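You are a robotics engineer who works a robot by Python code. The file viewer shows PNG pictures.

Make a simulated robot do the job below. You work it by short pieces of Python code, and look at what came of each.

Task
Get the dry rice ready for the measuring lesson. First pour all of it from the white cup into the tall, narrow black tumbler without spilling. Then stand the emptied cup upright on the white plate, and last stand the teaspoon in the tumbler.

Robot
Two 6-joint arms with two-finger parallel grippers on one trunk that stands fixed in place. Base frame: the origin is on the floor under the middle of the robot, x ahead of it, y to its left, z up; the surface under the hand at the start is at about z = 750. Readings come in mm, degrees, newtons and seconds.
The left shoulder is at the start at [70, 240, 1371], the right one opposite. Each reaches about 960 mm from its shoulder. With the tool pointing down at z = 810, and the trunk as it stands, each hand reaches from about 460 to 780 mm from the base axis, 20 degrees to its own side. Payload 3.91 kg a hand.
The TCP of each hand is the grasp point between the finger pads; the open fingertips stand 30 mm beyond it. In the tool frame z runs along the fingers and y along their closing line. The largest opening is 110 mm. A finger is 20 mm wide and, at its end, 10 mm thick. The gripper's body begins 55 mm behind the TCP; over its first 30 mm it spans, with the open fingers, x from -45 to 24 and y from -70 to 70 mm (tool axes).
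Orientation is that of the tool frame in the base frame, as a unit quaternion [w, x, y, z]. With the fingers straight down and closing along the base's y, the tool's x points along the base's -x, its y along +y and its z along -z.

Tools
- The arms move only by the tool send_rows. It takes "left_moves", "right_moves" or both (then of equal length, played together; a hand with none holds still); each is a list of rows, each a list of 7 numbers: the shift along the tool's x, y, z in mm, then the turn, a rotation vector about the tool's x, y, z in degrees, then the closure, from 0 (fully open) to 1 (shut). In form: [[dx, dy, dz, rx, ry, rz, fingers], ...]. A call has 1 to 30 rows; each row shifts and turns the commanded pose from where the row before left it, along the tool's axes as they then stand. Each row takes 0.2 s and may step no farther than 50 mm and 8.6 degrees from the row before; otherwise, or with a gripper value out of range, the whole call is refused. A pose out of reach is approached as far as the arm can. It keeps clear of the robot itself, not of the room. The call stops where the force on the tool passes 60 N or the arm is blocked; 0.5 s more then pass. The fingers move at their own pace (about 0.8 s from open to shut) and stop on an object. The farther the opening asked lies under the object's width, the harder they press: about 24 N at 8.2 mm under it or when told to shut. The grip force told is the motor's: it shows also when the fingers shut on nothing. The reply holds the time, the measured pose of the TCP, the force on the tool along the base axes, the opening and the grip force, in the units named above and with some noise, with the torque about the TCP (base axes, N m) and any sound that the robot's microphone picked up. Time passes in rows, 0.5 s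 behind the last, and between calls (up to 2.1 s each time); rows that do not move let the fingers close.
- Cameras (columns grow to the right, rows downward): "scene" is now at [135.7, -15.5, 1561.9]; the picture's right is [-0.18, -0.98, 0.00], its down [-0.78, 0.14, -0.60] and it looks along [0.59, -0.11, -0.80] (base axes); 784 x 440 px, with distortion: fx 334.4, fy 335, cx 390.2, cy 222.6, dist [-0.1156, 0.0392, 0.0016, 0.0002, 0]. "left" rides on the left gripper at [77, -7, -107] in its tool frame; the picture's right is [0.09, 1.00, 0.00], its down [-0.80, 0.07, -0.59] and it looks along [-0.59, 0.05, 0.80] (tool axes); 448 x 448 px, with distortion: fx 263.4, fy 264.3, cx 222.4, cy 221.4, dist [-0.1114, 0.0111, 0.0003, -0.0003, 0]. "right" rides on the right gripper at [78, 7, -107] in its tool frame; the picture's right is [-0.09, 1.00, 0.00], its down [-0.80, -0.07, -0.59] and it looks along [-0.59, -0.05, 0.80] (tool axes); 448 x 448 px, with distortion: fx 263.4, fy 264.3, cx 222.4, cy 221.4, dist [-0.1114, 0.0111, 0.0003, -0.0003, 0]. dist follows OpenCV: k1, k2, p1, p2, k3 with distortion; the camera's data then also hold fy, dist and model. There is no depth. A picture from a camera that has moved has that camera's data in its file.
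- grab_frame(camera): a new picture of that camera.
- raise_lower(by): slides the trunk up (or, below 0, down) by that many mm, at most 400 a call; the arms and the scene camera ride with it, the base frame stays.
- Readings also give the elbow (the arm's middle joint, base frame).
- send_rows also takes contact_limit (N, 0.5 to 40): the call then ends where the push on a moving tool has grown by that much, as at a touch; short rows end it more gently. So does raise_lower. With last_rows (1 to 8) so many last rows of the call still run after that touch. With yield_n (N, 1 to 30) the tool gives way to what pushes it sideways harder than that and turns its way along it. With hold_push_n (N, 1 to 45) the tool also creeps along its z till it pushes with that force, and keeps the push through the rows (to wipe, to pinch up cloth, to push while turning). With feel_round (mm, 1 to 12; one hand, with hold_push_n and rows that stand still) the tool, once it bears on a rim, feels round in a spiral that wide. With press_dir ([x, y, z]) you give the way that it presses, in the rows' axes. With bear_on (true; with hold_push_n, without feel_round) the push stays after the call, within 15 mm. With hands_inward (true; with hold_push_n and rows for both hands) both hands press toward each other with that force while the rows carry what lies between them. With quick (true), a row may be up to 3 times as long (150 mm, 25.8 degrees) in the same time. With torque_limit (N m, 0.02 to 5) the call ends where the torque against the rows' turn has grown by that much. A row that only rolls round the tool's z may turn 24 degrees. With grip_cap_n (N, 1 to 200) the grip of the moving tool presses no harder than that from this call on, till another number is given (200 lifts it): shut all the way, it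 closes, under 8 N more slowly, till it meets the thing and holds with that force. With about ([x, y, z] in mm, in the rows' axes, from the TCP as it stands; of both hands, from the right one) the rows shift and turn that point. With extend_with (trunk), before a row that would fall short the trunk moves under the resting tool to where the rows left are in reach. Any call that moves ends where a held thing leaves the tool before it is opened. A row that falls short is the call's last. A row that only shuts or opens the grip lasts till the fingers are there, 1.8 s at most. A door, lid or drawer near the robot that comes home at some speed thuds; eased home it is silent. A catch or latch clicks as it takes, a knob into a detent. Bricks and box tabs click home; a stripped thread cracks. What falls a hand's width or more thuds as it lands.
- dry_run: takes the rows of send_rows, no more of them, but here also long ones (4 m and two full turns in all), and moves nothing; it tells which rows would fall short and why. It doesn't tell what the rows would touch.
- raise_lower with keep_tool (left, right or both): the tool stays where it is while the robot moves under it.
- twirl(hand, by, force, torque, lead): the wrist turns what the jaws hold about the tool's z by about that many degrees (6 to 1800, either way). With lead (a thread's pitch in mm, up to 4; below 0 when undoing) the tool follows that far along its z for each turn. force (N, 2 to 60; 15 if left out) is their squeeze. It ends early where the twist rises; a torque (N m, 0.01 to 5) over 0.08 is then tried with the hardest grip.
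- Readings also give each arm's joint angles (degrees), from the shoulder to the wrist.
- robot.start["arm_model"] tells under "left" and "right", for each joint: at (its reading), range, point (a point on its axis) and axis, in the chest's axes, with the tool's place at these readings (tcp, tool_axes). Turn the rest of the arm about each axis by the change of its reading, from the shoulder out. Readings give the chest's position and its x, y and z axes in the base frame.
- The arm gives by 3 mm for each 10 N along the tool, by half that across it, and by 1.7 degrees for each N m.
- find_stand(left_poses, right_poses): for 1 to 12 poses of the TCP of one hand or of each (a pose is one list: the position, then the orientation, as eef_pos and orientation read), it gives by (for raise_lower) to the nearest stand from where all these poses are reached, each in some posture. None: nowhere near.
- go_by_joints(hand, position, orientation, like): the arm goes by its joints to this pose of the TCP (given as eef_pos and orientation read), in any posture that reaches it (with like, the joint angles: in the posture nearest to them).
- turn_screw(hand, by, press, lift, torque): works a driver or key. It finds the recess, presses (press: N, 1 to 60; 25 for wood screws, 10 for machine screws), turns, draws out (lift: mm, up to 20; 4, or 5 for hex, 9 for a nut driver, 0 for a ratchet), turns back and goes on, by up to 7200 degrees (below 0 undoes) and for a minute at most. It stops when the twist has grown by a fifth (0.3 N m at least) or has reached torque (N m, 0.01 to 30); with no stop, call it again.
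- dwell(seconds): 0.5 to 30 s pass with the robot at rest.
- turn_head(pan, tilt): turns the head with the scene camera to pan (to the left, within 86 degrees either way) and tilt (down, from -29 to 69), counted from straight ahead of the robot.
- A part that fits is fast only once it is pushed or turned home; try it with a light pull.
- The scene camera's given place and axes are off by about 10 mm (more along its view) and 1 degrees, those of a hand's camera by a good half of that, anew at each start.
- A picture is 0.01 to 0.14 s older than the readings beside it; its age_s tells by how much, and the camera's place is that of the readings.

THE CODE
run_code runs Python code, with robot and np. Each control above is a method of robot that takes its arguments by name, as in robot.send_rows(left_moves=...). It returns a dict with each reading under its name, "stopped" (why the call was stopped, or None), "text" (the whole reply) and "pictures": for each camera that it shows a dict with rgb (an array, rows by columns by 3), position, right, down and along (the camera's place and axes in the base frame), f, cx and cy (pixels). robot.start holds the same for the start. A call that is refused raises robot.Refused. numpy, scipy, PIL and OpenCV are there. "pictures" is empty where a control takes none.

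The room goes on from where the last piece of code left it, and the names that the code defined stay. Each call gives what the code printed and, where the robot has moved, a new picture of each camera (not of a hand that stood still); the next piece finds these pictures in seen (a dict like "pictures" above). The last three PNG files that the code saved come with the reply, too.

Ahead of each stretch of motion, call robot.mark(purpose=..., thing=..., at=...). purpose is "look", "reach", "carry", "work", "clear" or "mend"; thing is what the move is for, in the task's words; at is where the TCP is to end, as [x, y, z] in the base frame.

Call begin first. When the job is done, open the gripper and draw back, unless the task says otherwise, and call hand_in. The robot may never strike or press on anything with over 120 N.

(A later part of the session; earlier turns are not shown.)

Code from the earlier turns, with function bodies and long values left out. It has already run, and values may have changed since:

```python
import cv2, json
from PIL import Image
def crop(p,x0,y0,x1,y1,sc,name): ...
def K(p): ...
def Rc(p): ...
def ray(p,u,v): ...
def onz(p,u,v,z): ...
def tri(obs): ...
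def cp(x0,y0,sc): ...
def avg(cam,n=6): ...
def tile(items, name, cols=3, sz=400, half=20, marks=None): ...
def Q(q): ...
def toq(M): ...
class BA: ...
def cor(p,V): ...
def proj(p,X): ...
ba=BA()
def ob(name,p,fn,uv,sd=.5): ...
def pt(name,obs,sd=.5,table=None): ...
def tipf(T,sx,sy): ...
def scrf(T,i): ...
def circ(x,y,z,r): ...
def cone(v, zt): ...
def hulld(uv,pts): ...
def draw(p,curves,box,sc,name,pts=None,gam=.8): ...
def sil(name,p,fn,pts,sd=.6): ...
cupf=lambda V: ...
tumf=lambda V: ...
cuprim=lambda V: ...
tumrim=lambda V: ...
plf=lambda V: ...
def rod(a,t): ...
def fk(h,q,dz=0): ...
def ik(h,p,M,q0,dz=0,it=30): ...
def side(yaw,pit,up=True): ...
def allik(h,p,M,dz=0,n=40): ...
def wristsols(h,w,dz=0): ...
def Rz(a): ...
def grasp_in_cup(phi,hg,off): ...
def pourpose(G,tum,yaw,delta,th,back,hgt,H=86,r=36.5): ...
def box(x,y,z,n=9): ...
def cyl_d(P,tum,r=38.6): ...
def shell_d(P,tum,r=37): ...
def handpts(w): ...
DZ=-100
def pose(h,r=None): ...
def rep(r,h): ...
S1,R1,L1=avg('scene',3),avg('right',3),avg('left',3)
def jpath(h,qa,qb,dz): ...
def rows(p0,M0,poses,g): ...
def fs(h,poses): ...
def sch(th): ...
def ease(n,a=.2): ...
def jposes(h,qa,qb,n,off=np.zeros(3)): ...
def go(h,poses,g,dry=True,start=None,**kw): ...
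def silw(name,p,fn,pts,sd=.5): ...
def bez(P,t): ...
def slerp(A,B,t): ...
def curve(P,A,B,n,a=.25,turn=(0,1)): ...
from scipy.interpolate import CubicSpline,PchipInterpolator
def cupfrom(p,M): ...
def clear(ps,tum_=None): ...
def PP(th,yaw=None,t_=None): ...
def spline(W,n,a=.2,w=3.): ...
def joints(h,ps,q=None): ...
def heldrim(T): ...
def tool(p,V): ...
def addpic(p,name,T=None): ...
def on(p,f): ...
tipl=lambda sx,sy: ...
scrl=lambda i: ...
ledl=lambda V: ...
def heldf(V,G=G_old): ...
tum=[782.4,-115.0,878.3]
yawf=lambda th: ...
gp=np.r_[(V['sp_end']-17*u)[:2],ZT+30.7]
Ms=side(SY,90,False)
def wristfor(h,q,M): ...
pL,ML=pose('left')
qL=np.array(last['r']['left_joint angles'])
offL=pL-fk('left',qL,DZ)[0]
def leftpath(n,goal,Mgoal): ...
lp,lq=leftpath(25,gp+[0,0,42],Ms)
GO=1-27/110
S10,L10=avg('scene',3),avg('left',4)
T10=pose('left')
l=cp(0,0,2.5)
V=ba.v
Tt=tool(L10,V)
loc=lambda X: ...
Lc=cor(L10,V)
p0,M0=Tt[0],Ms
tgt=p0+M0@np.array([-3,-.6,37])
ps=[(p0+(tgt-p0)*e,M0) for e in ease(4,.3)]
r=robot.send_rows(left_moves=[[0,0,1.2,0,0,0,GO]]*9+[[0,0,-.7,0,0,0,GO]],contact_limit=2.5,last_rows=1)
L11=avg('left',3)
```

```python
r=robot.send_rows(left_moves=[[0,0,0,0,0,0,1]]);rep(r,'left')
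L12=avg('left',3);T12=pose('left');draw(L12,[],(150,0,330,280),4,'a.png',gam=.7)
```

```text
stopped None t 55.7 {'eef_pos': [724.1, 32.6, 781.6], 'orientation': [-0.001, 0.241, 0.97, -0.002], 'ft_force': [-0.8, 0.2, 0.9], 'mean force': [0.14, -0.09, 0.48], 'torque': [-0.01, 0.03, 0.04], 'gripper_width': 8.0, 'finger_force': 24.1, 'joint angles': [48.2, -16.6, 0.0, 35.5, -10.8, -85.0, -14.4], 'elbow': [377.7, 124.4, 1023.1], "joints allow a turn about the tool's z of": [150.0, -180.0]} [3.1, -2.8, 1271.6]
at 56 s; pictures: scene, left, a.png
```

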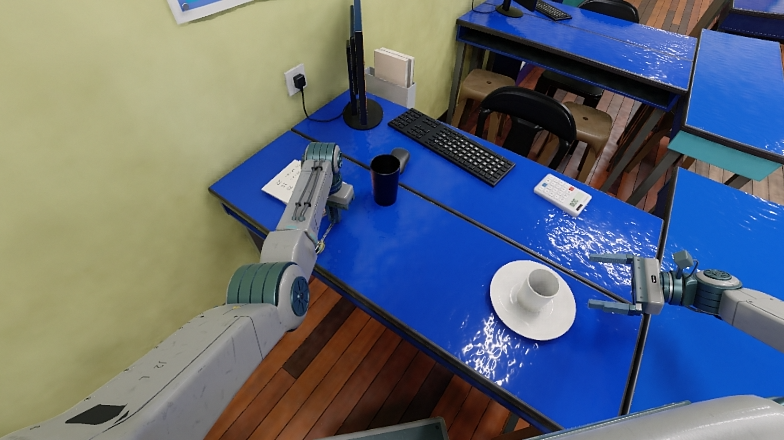

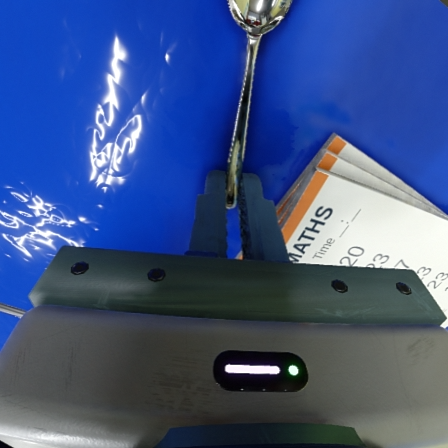

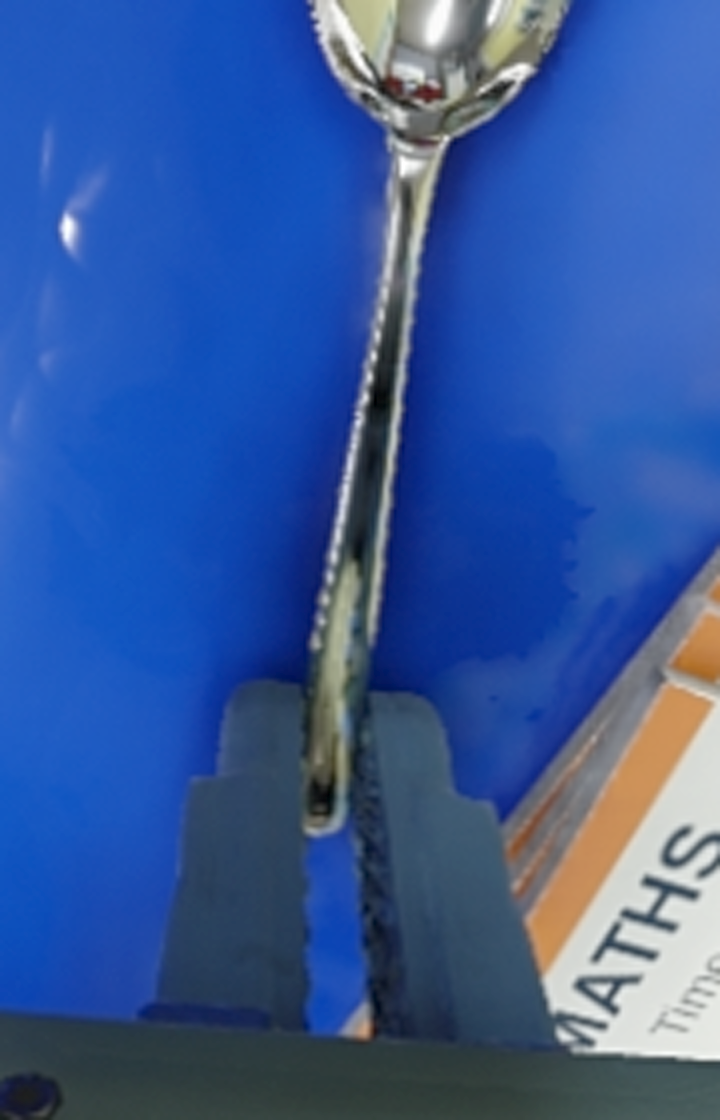

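```python
p0,M0=T12[0],Ms
SP=np.array([[x,y,np.interp(x,[-16,0,70,80,100,124],[29,27,18,19,z_,19])] for x in np.linspace(-16,124,36) for z_ in(20,31) for y in np.array([-1,0,1])*np.interp(x,[-16,75,82,98,115,124],[5,3,8,15,11,2])])
YE,PE=-66,12;Me=side(YE,PE,False);hd=Rz(YE)[:,0]
gend=np.array(tum)+hd*27+[0,0,15.5];pe=gend-27*Me[:,2];ph=pe+[0,0,122]
print('tip at end',pe+Me@[124,0,19]-tum,'tip high',ph+Me@[124,0,19]-tum)
p1=p0+[0,0,30]
ps2=curve([p1,p1+[0,0,150],ph+[-18,45,12],ph],M0,Me,20,a=.2,turn=(.03,.92))
HS=handpts(8);HS['cam']=box((55,110),(-35,25),(-140,-90));HS['spoon']=SP
print(np.c_[[p for p,M in ps2],[[cyl_d(p+v@M.T,tum,39.7) for v in HS.values()]+[(p+SP@M.T)[:,2].min()] for p,M in ps2],joints('left',ps2)].round())
print(robot.dry_run(left_moves=rows(p0,M0,[(p1,M0)]+ps2+[(pe,Me)],1))['text'])
robot.mark(purpose='carry',thing='teaspoon',at=[float(x) for x in pe])
r=go('left',[(p0+[0,0,z],M0) for z in(3,9,18,30)],1,start=(p0,M0));cmd=(p1,M0)
L13=avg('left',2)
m=cv2.matchTemplate(L13['rgb'][0:110,200:310,0],L12['rgb'][12:70,230:280,0],cv2.TM_CCOEFF_NORMED);_,sc_,_,lc=cv2.minMaxLoc(m);print(sc_,lc)
if sc_>.6 and abs(lc[0]-30)<=3 and abs(lc[1]-12)<=4 and r['left_gripper_width']>6:
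    r=go('left',ps2,1,start=cmd);cmd=ps2[-1]
S14,L14=avg('scene',3),avg('left',3);T14=pose('left')
draw(S14,[proj(cor(S14,V),tumrim(V))[::2],proj(cor(S14,V),T14[0]+SP[::7]@T14[1].T)],(310,60,440,215),7,'a.png')
```

```text
tip at end [  -2.69    6.04 -104.13] tip high [-2.69  6.04 17.87]
[[ 724.   33.  816.   41.   99.  151.  104.  785.   48.  -17.    0.   40.  -11.  -90.  -15.    0.]
 [ 724.   32.  825.   43.   98.  155.  103.  792.   47.  -17.    0.   44.  -11.  -91.  -16.    0.]
 [ 725.   31.  838.   52.   95.  164.  100.  798.   45.  -17.    0.   50.   -9.  -92.  -19.    0.]
 [ 725.   30.  855.   69.   91.  175.   95.  806.   43.  -17.    0.   56.   -6.  -92.  -22.    0.]
 [ 726.   27.  872.   87.   86.  184.   90.  815.   41.  -17.    0.   61.   -2.  -92.  -25.    0.]
 [ 728.   23.  889.  106.   80.  192.   83.  824.   40.  -16.    0.   65.    2.  -91.  -27.    0.]
 [ 730.   17.  905.  123.   73.  198.   76.  833.   39.  -16.    0.   69.    6.  -90.  -29.    0.]
 [ 732.   11.  921.  139.   70.  202.   72.  841.   39.  -16.    0.   71.   10.  -88.  -32.    0.]
 [ 735.    4.  936.  151.   70.  204.   73.  848.   38.  -15.    0.   73.   14.  -86.  -34.    0.]
 [ 739.   -4.  950.  160.   75.  203.   78.  855.   38.  -15.    0.   74.   19.  -84.  -36.    0.]
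 [ 742.  -14.  964.  163.   78.  201.   83.  861.   38.  -15.    0.   74.   23.  -82.  -39.    0.]
 [ 746.  -24.  977.  162.   83.  195.   83.  868.   38.  -15.    0.   74.   28.  -79.  -42.    0.]
 [ 751.  -36.  989.  159.   89.  188.   74.  875.   39.  -15.    0.   73.   33.  -76.  -45.    0.]
 [ 756.  -48.  999.  155.   98.  175.   54.  881.   39.  -15.    0.   72.   38.  -73.  -49.    0.]
 [ 761.  -61. 1008.  151.  108.  157.   38.  887.   40.  -15.    0.   69.   43.  -70.  -53.    0.]
 [ 767.  -76. 1016.  146.  118.  136.   26.  892.   41.  -15.    0.   66.   49.  -67.  -59.    0.]
 [ 773.  -91. 1021.  139.  126.  113.   18.  896.   42.  -16.    0.   62.   55.  -64.  -66.    0.]
 [ 778. -103. 1023.  136.  128.  101.   19.  897.   43.  -16.    0.   59.   56.  -62.  -68.    0.]
 [ 781. -111. 1022.  134.  128.   93.   19.  897.   44.  -17.    0.   58.   56.  -62.  -68.    0.]
 [ 783. -116. 1021.  132.  127.   89.   18.  896.   44.  -17.    0.   57.   56.  -61.  -69.    0.]]
every row is in reach
rows 4 max step 12.0 0.0
stopped None t 57.0 {'eef_pos': [724.2, 33.5, 811.0], 'orientation': [-0.001, 0.241, 0.97, -0.002], 'ft_force': [0.2, 0.5, -1.0], 'torque': [-0.01, 0.01, 0.0], 'gripper_width': 8.0, 'finger_force': 24.1, 'joint angles': [47.3, -17.2, 0.0, 41.7, -11.3, -90.4, -15.1], 'elbow': [371.5, 118.8, 1019.2], "joints allow a turn about the tool's z of": [150.0, -180.0]} [3.1, -2.9, 1271.6]
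err [ 0.1  0.9 -0.6] [-0.19  0.17 -0.06]
0.9722003936767578 (30, 12)
rows 20 max step 17.1 5.6
stopped None t 61.4 {'eef_pos': [782.0, -115.7, 1020.6], 'orientation': [0.528, 0.423, 0.65, -0.346], 'ft_force': [0.2, -1.1, 0.0], 'torque': [-0.01, 0.02, 0.01], 'gripper_width': 8.0, 'finger_force': 24.0, 'joint angles': [43.7, -17.2, 0.0, 58.1, 56.3, -61.6, -68.4], 'elbow': [356.3, 120.8, 1004.5], "joints allow a turn about the tool's z of": [100.0, -240.0]} [3.3, -3.0, 1271.6]
err [-0.64 -0.16 -0.81] [-0.34  0.05 -0.25]
at 61 s; pictures: scene, left, a.png
```

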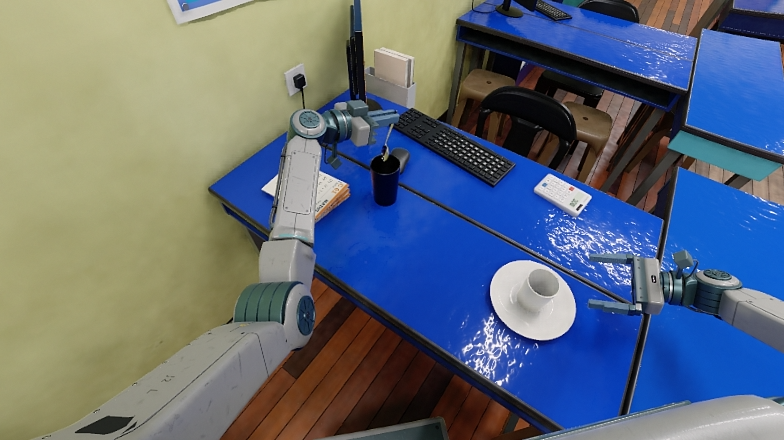

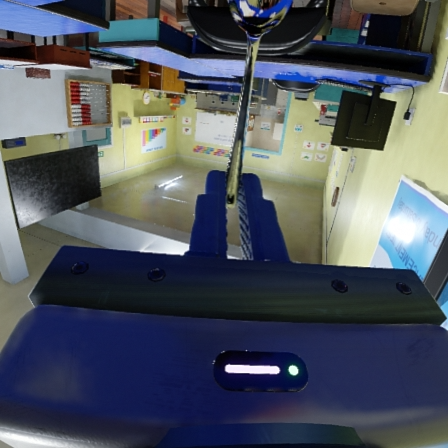

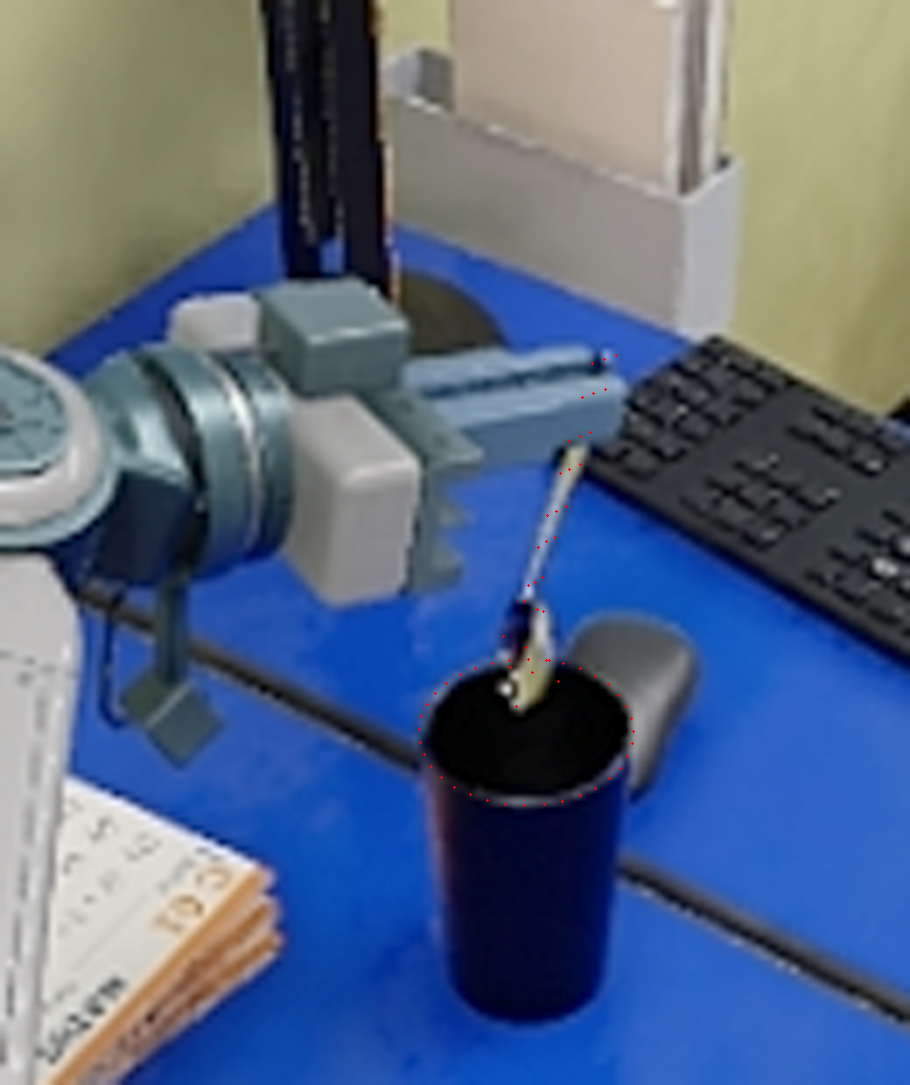

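```python
pe=np.array(tum)+hd*22+[0,0,8]-27*Me[:,2];pm=pe+[0,0,27]
ps=[(cmd[0]+(pm-cmd[0])*e,Me) for e in ease(8,.3)]
ps3=[(pm-[0,0,z],Me) for z in np.linspace(2.25,27,12)]
print({k:round(shell_d(pe+v@Me.T,tum,38.1),1) for k,v in HS.items()},{k:round(shell_d(pe+v@Me.T,tum,38.1),1) for k,v in handpts(18).items()},pe+Me@[124,0,19])
print(robot.dry_run(left_moves=rows(*cmd,ps+ps3,1))['text'])
robot.mark(purpose='carry',thing='teaspoon',at=[float(x) for x in pe])
r=go('left',ps,1,start=cmd);cmd=ps[-1]
r=go('left',ps3,1,start=cmd,contact_limit=2)
S15,L15=avg('scene',3),avg('left',3);T15=pose('left')
draw(S15,[proj(cor(S15,V),tumf(V))[::2]],(320,110,430,215),9,'a.png')
draw(L15,[],(0,0,448,448),2,'b.png',gam=.6)
```

```text
{'body': np.float64(23.7), 'fing': np.float64(5.7), 'cam': np.float64(64.2), 'spoon': np.float64(15.9)} {'body': np.float64(23.7), 'fing': np.float64(2.3), 'cam': np.float64(64.2)} [ 777.68 -104.4   766.67]
every row is in reach
rows 8 max step 16.4 0.0
stopped None t 63.5 {'eef_pos': [780.3, -110.5, 918.0], 'orientation': [0.527, 0.423, 0.651, -0.345], 'ft_force': [1.0, 0.1, -1.1], 'torque': [0.02, 0.03, 0.0], 'gripper_width': 8.0, 'finger_force': 23.3, 'joint angles': [42.1, -15.2, 0.0, 45.0, 65.9, -55.9, -84.2], 'elbow': [351.3, 133.3, 991.1], "joints allow a turn about the tool's z of": [80.0, -250.0]} [3.2, -2.8, 1271.6]
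err [-0.31  0.47 -0.91] [-0.18  0.13 -0.18]
rows 12 max step 2.2 0.0
stopped None t 66.3 {'eef_pos': [778.6, -112.2, 891.4], 'orientation': [0.528, 0.423, 0.651, -0.345], 'ft_force': [0.5, 0.8, 0.7], 'torque': [0.04, 0.0, -0.03], 'gripper_width': 8.0, 'finger_force': 24.1, 'joint angles': [43.0, -14.8, 0.0, 39.1, 69.7, -54.1, -90.0], 'elbow': [356.7, 134.7, 995.9], "joints allow a turn about the tool's z of": [80.0, -260.0]} [3.1, -2.7, 1271.6]
err [-2.01 -1.23 -0.51] [-0.22  0.06 -0.15]
at 67 s; pictures: scene, left, a.png, b.png
```

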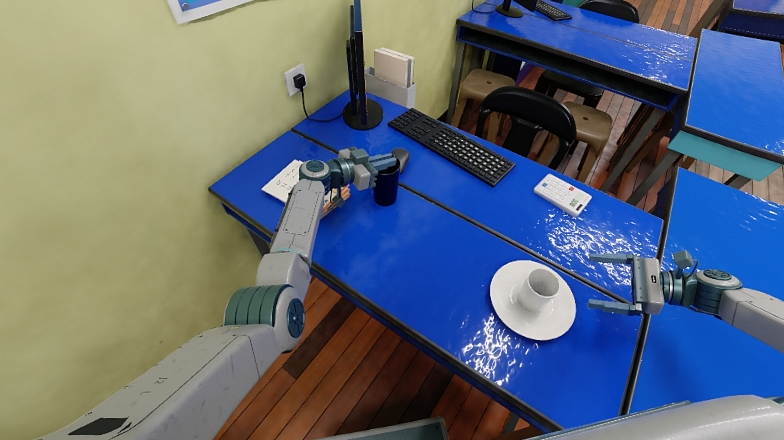

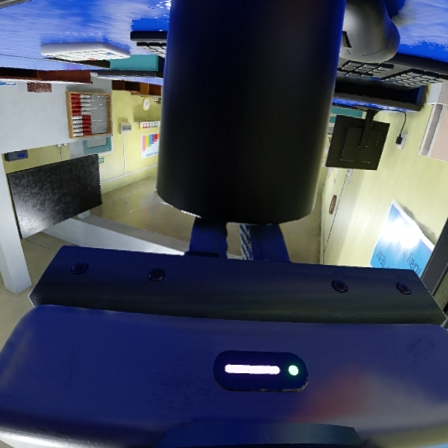

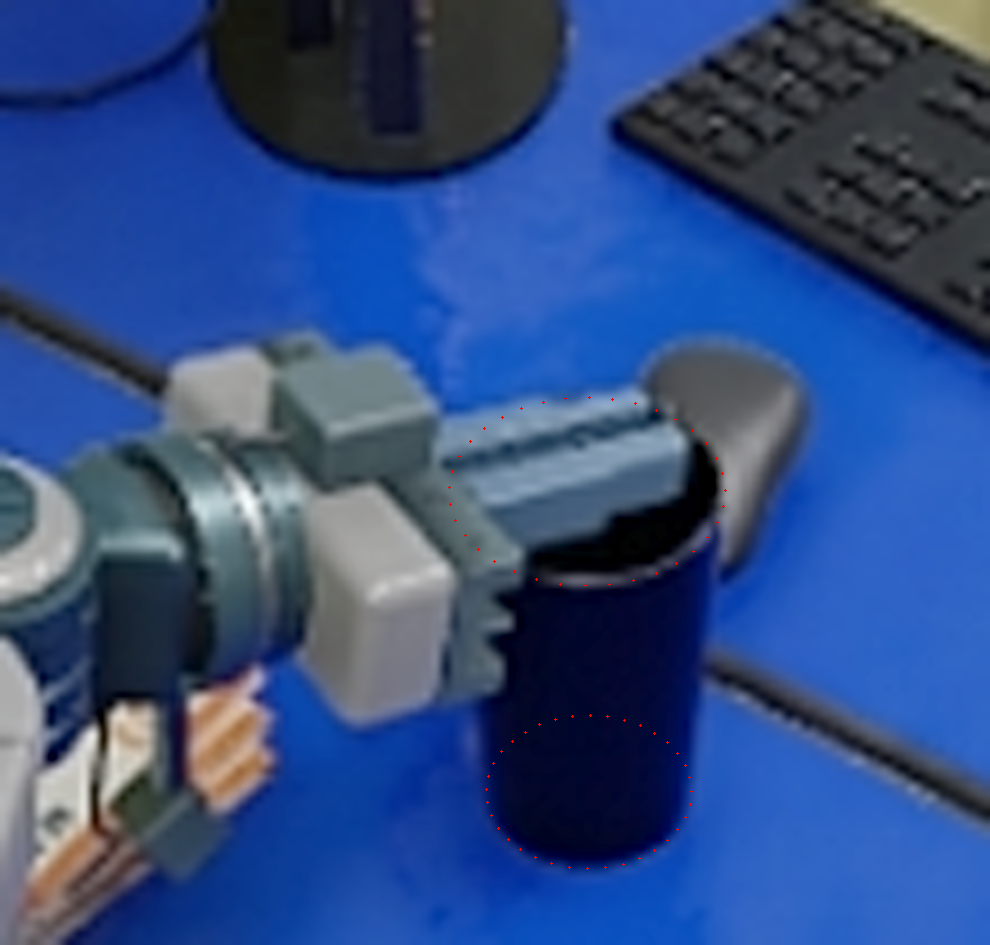

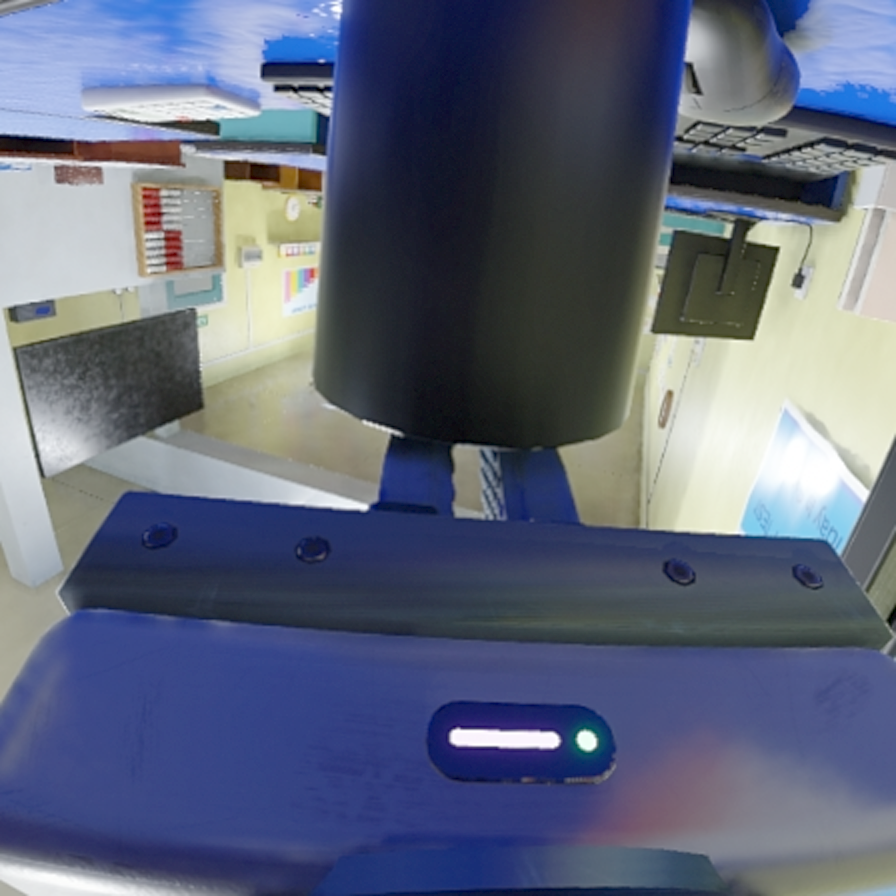

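```python
p0,M0=pose('left');G1=1-16/110
pf=np.array([715,15,1000.]);Mf=side(-58,62,False)
ps=curve([p0,p0-25*hd+[0,0,50],pf],M0,Mf,13,a=.3,turn=(.15,1))
gs=np.interp(np.arange(13),[3,9],[G1,0])
HS2=lambda w:{**handpts(w),'cam':box((55,110),(-35,25),(-140,-90))}
print(np.array([[shell_d(p+v@M.T,tum,38.1) for v in HS2(110*(1-g)).values()] for (p,M),g in zip(ps,gs)]).min(0),joints('left',ps)[-1])
t=robot.dry_run(left_moves=rows(p0,M0,ps,gs))['text'];print(t);assert 'every row' in t
robot.mark(purpose='clear',thing='teaspoon',at=[float(x) for x in pf])
r=go('left',[(p0,M0)]*2+ps,np.r_[G1,G1,gs])
S16,L16,R16=avg('scene',4),avg('left',4),avg('right',2);T16=pose('left')
draw(S16,[proj(cor(S16,V),tumf(V))[::4]],(330,120,440,215),9,'a.png')
draw(L16,[],(0,0,448,448),2.5,'b.png',gam=.6)
```

```text
[26.05  3.25 66.11] [  43.    -16.96    0.     77.67    8.41 -102.66  -45.03    0.11]
every row is in reach
rows 15 max step 17.8 5.9
stopped None t 73.3 {'eef_pos': [715.9, 14.8, 999.2], 'orientation': [0.213, 0.471, 0.848, -0.116], 'ft_force': [-0.2, -0.1, 0.4], 'torque': [0.0, -0.02, 0.0], 'gripper_width': 109.7, 'finger_force': 0.0, 'joint angles': [42.6, -17.1, 0.0, 78.8, 8.3, -103.2, -45.2], 'elbow': [349.3, 117.8, 995.4], "joints allow a turn about the tool's z of": [120.0, -210.0]} [3.1, -2.7, 1271.6]
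err [ 0.9 -0.2 -0.8] [ 0.05 -0.23 -0.04]
at 73 s; pictures: scene, left, a.png, b.png
```

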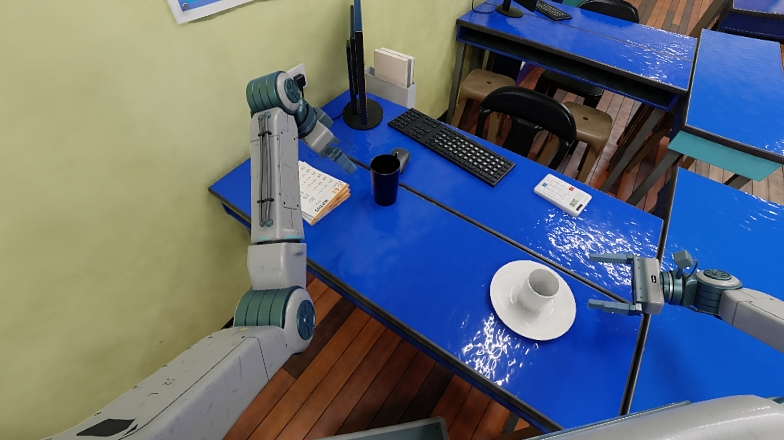

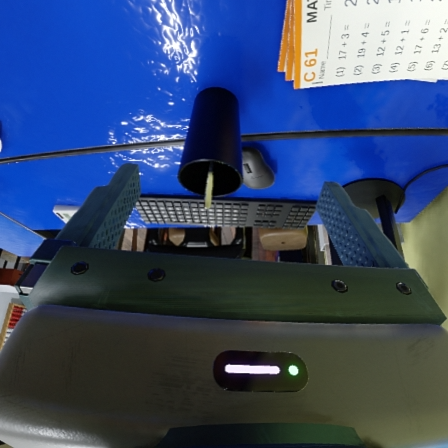

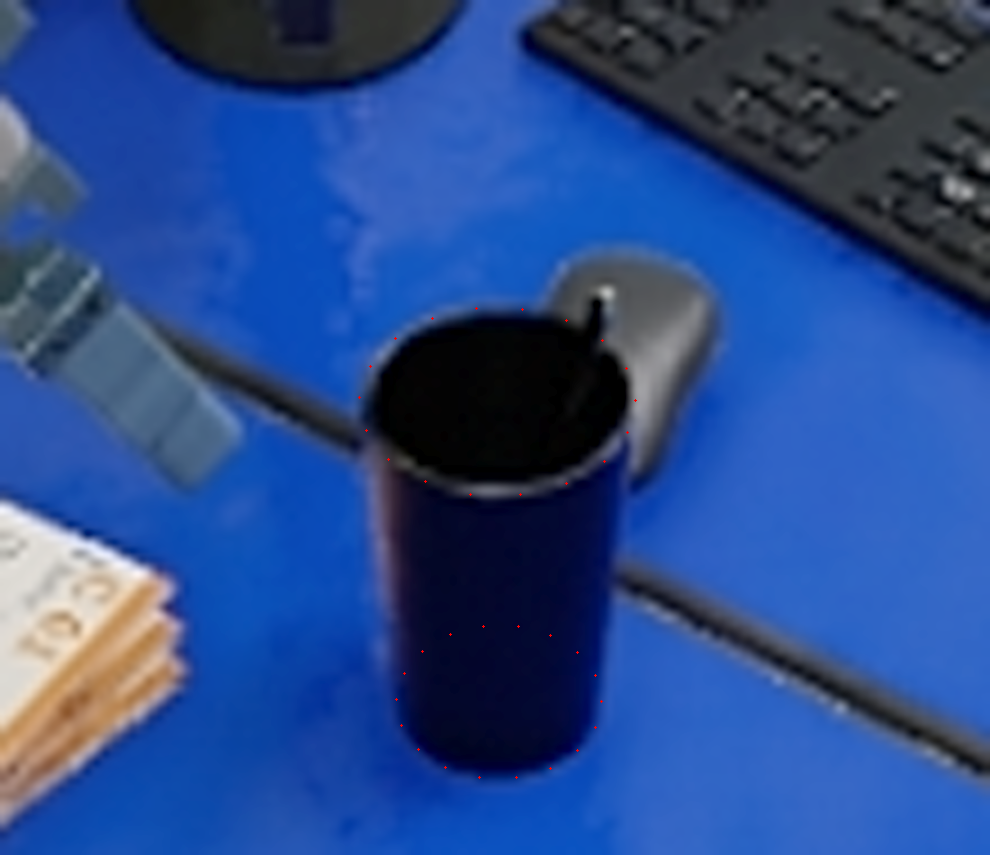

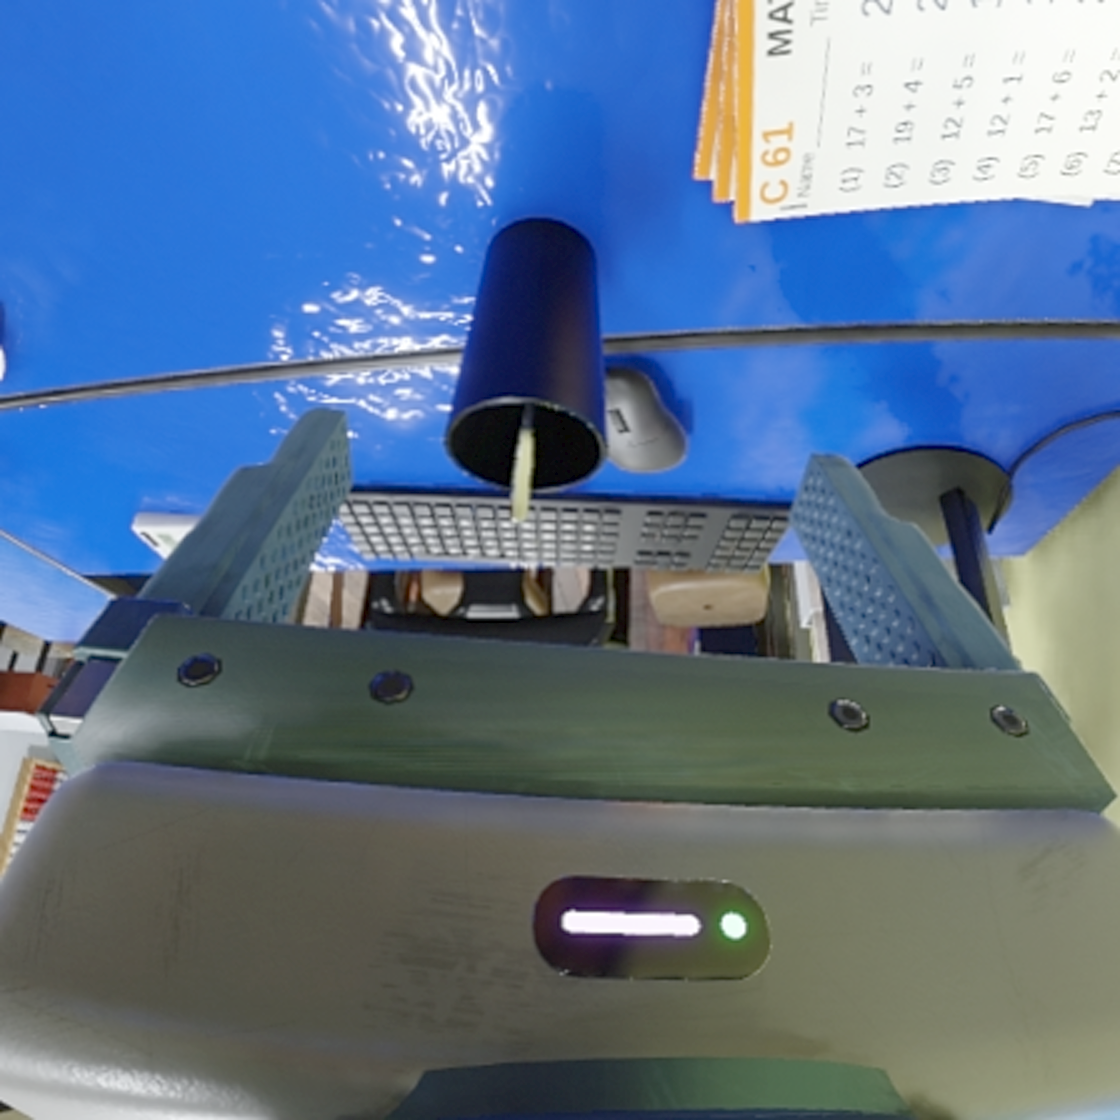

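```python
print('handle end',tri([(cor(S16,V),*cp(330,120,9)(603,290)),(cor(L16,V),*l(519,521))]))
A=draw(S1,[],(300,110,480,270),4,None);B=draw(S16,[],(300,110,480,270),4,None);Image.fromarray(np.hstack([A,B])).save('a.png')
draw(R16,[],(60,0,448,270),3,'b.png',gam=1)
```

```text
handle end (array([ 800.49, -149.04,  898.24]), [0.3, 0.3])
at 73 s; pictures: a.png, b.png
```

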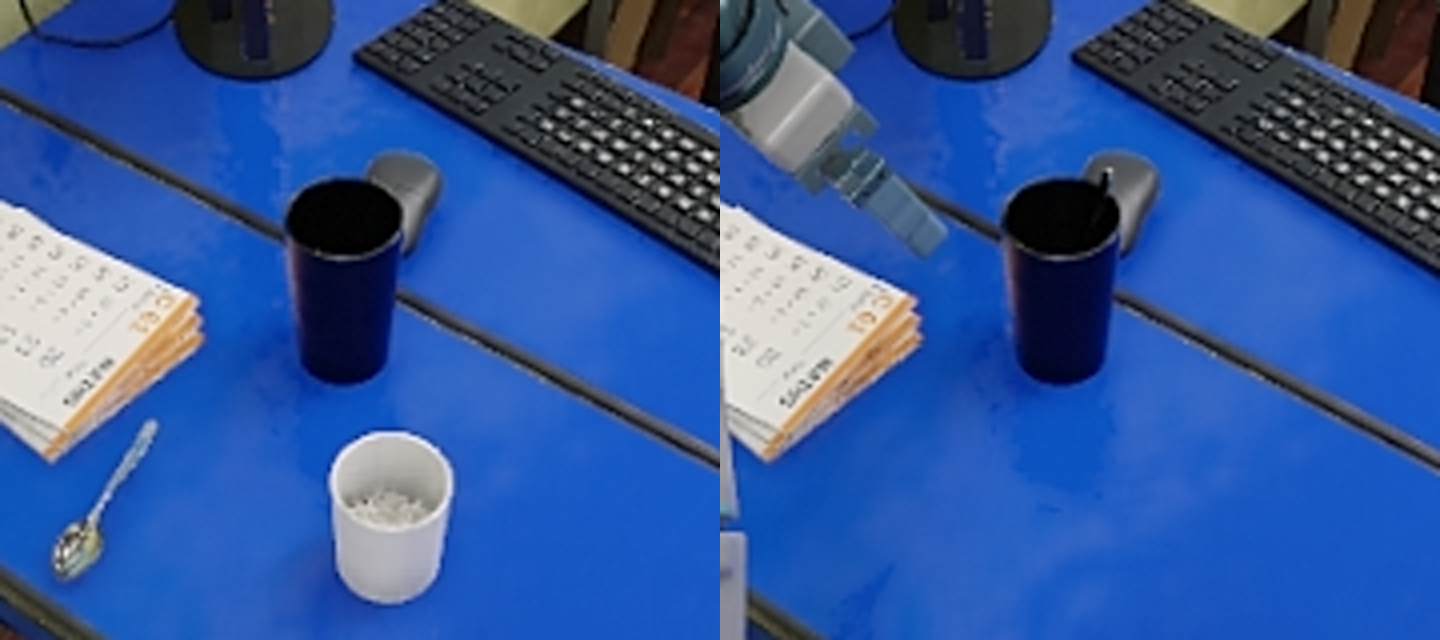

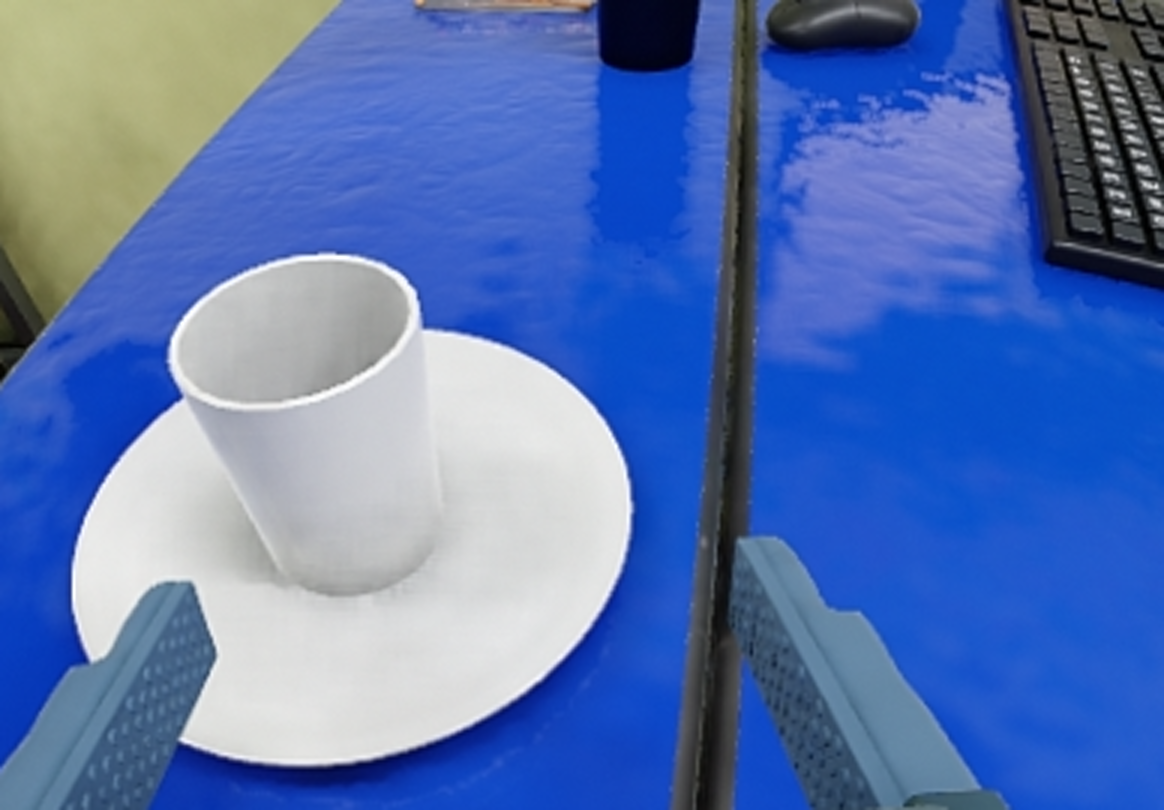

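Request:
hand_in()

```text
Handed in.
```

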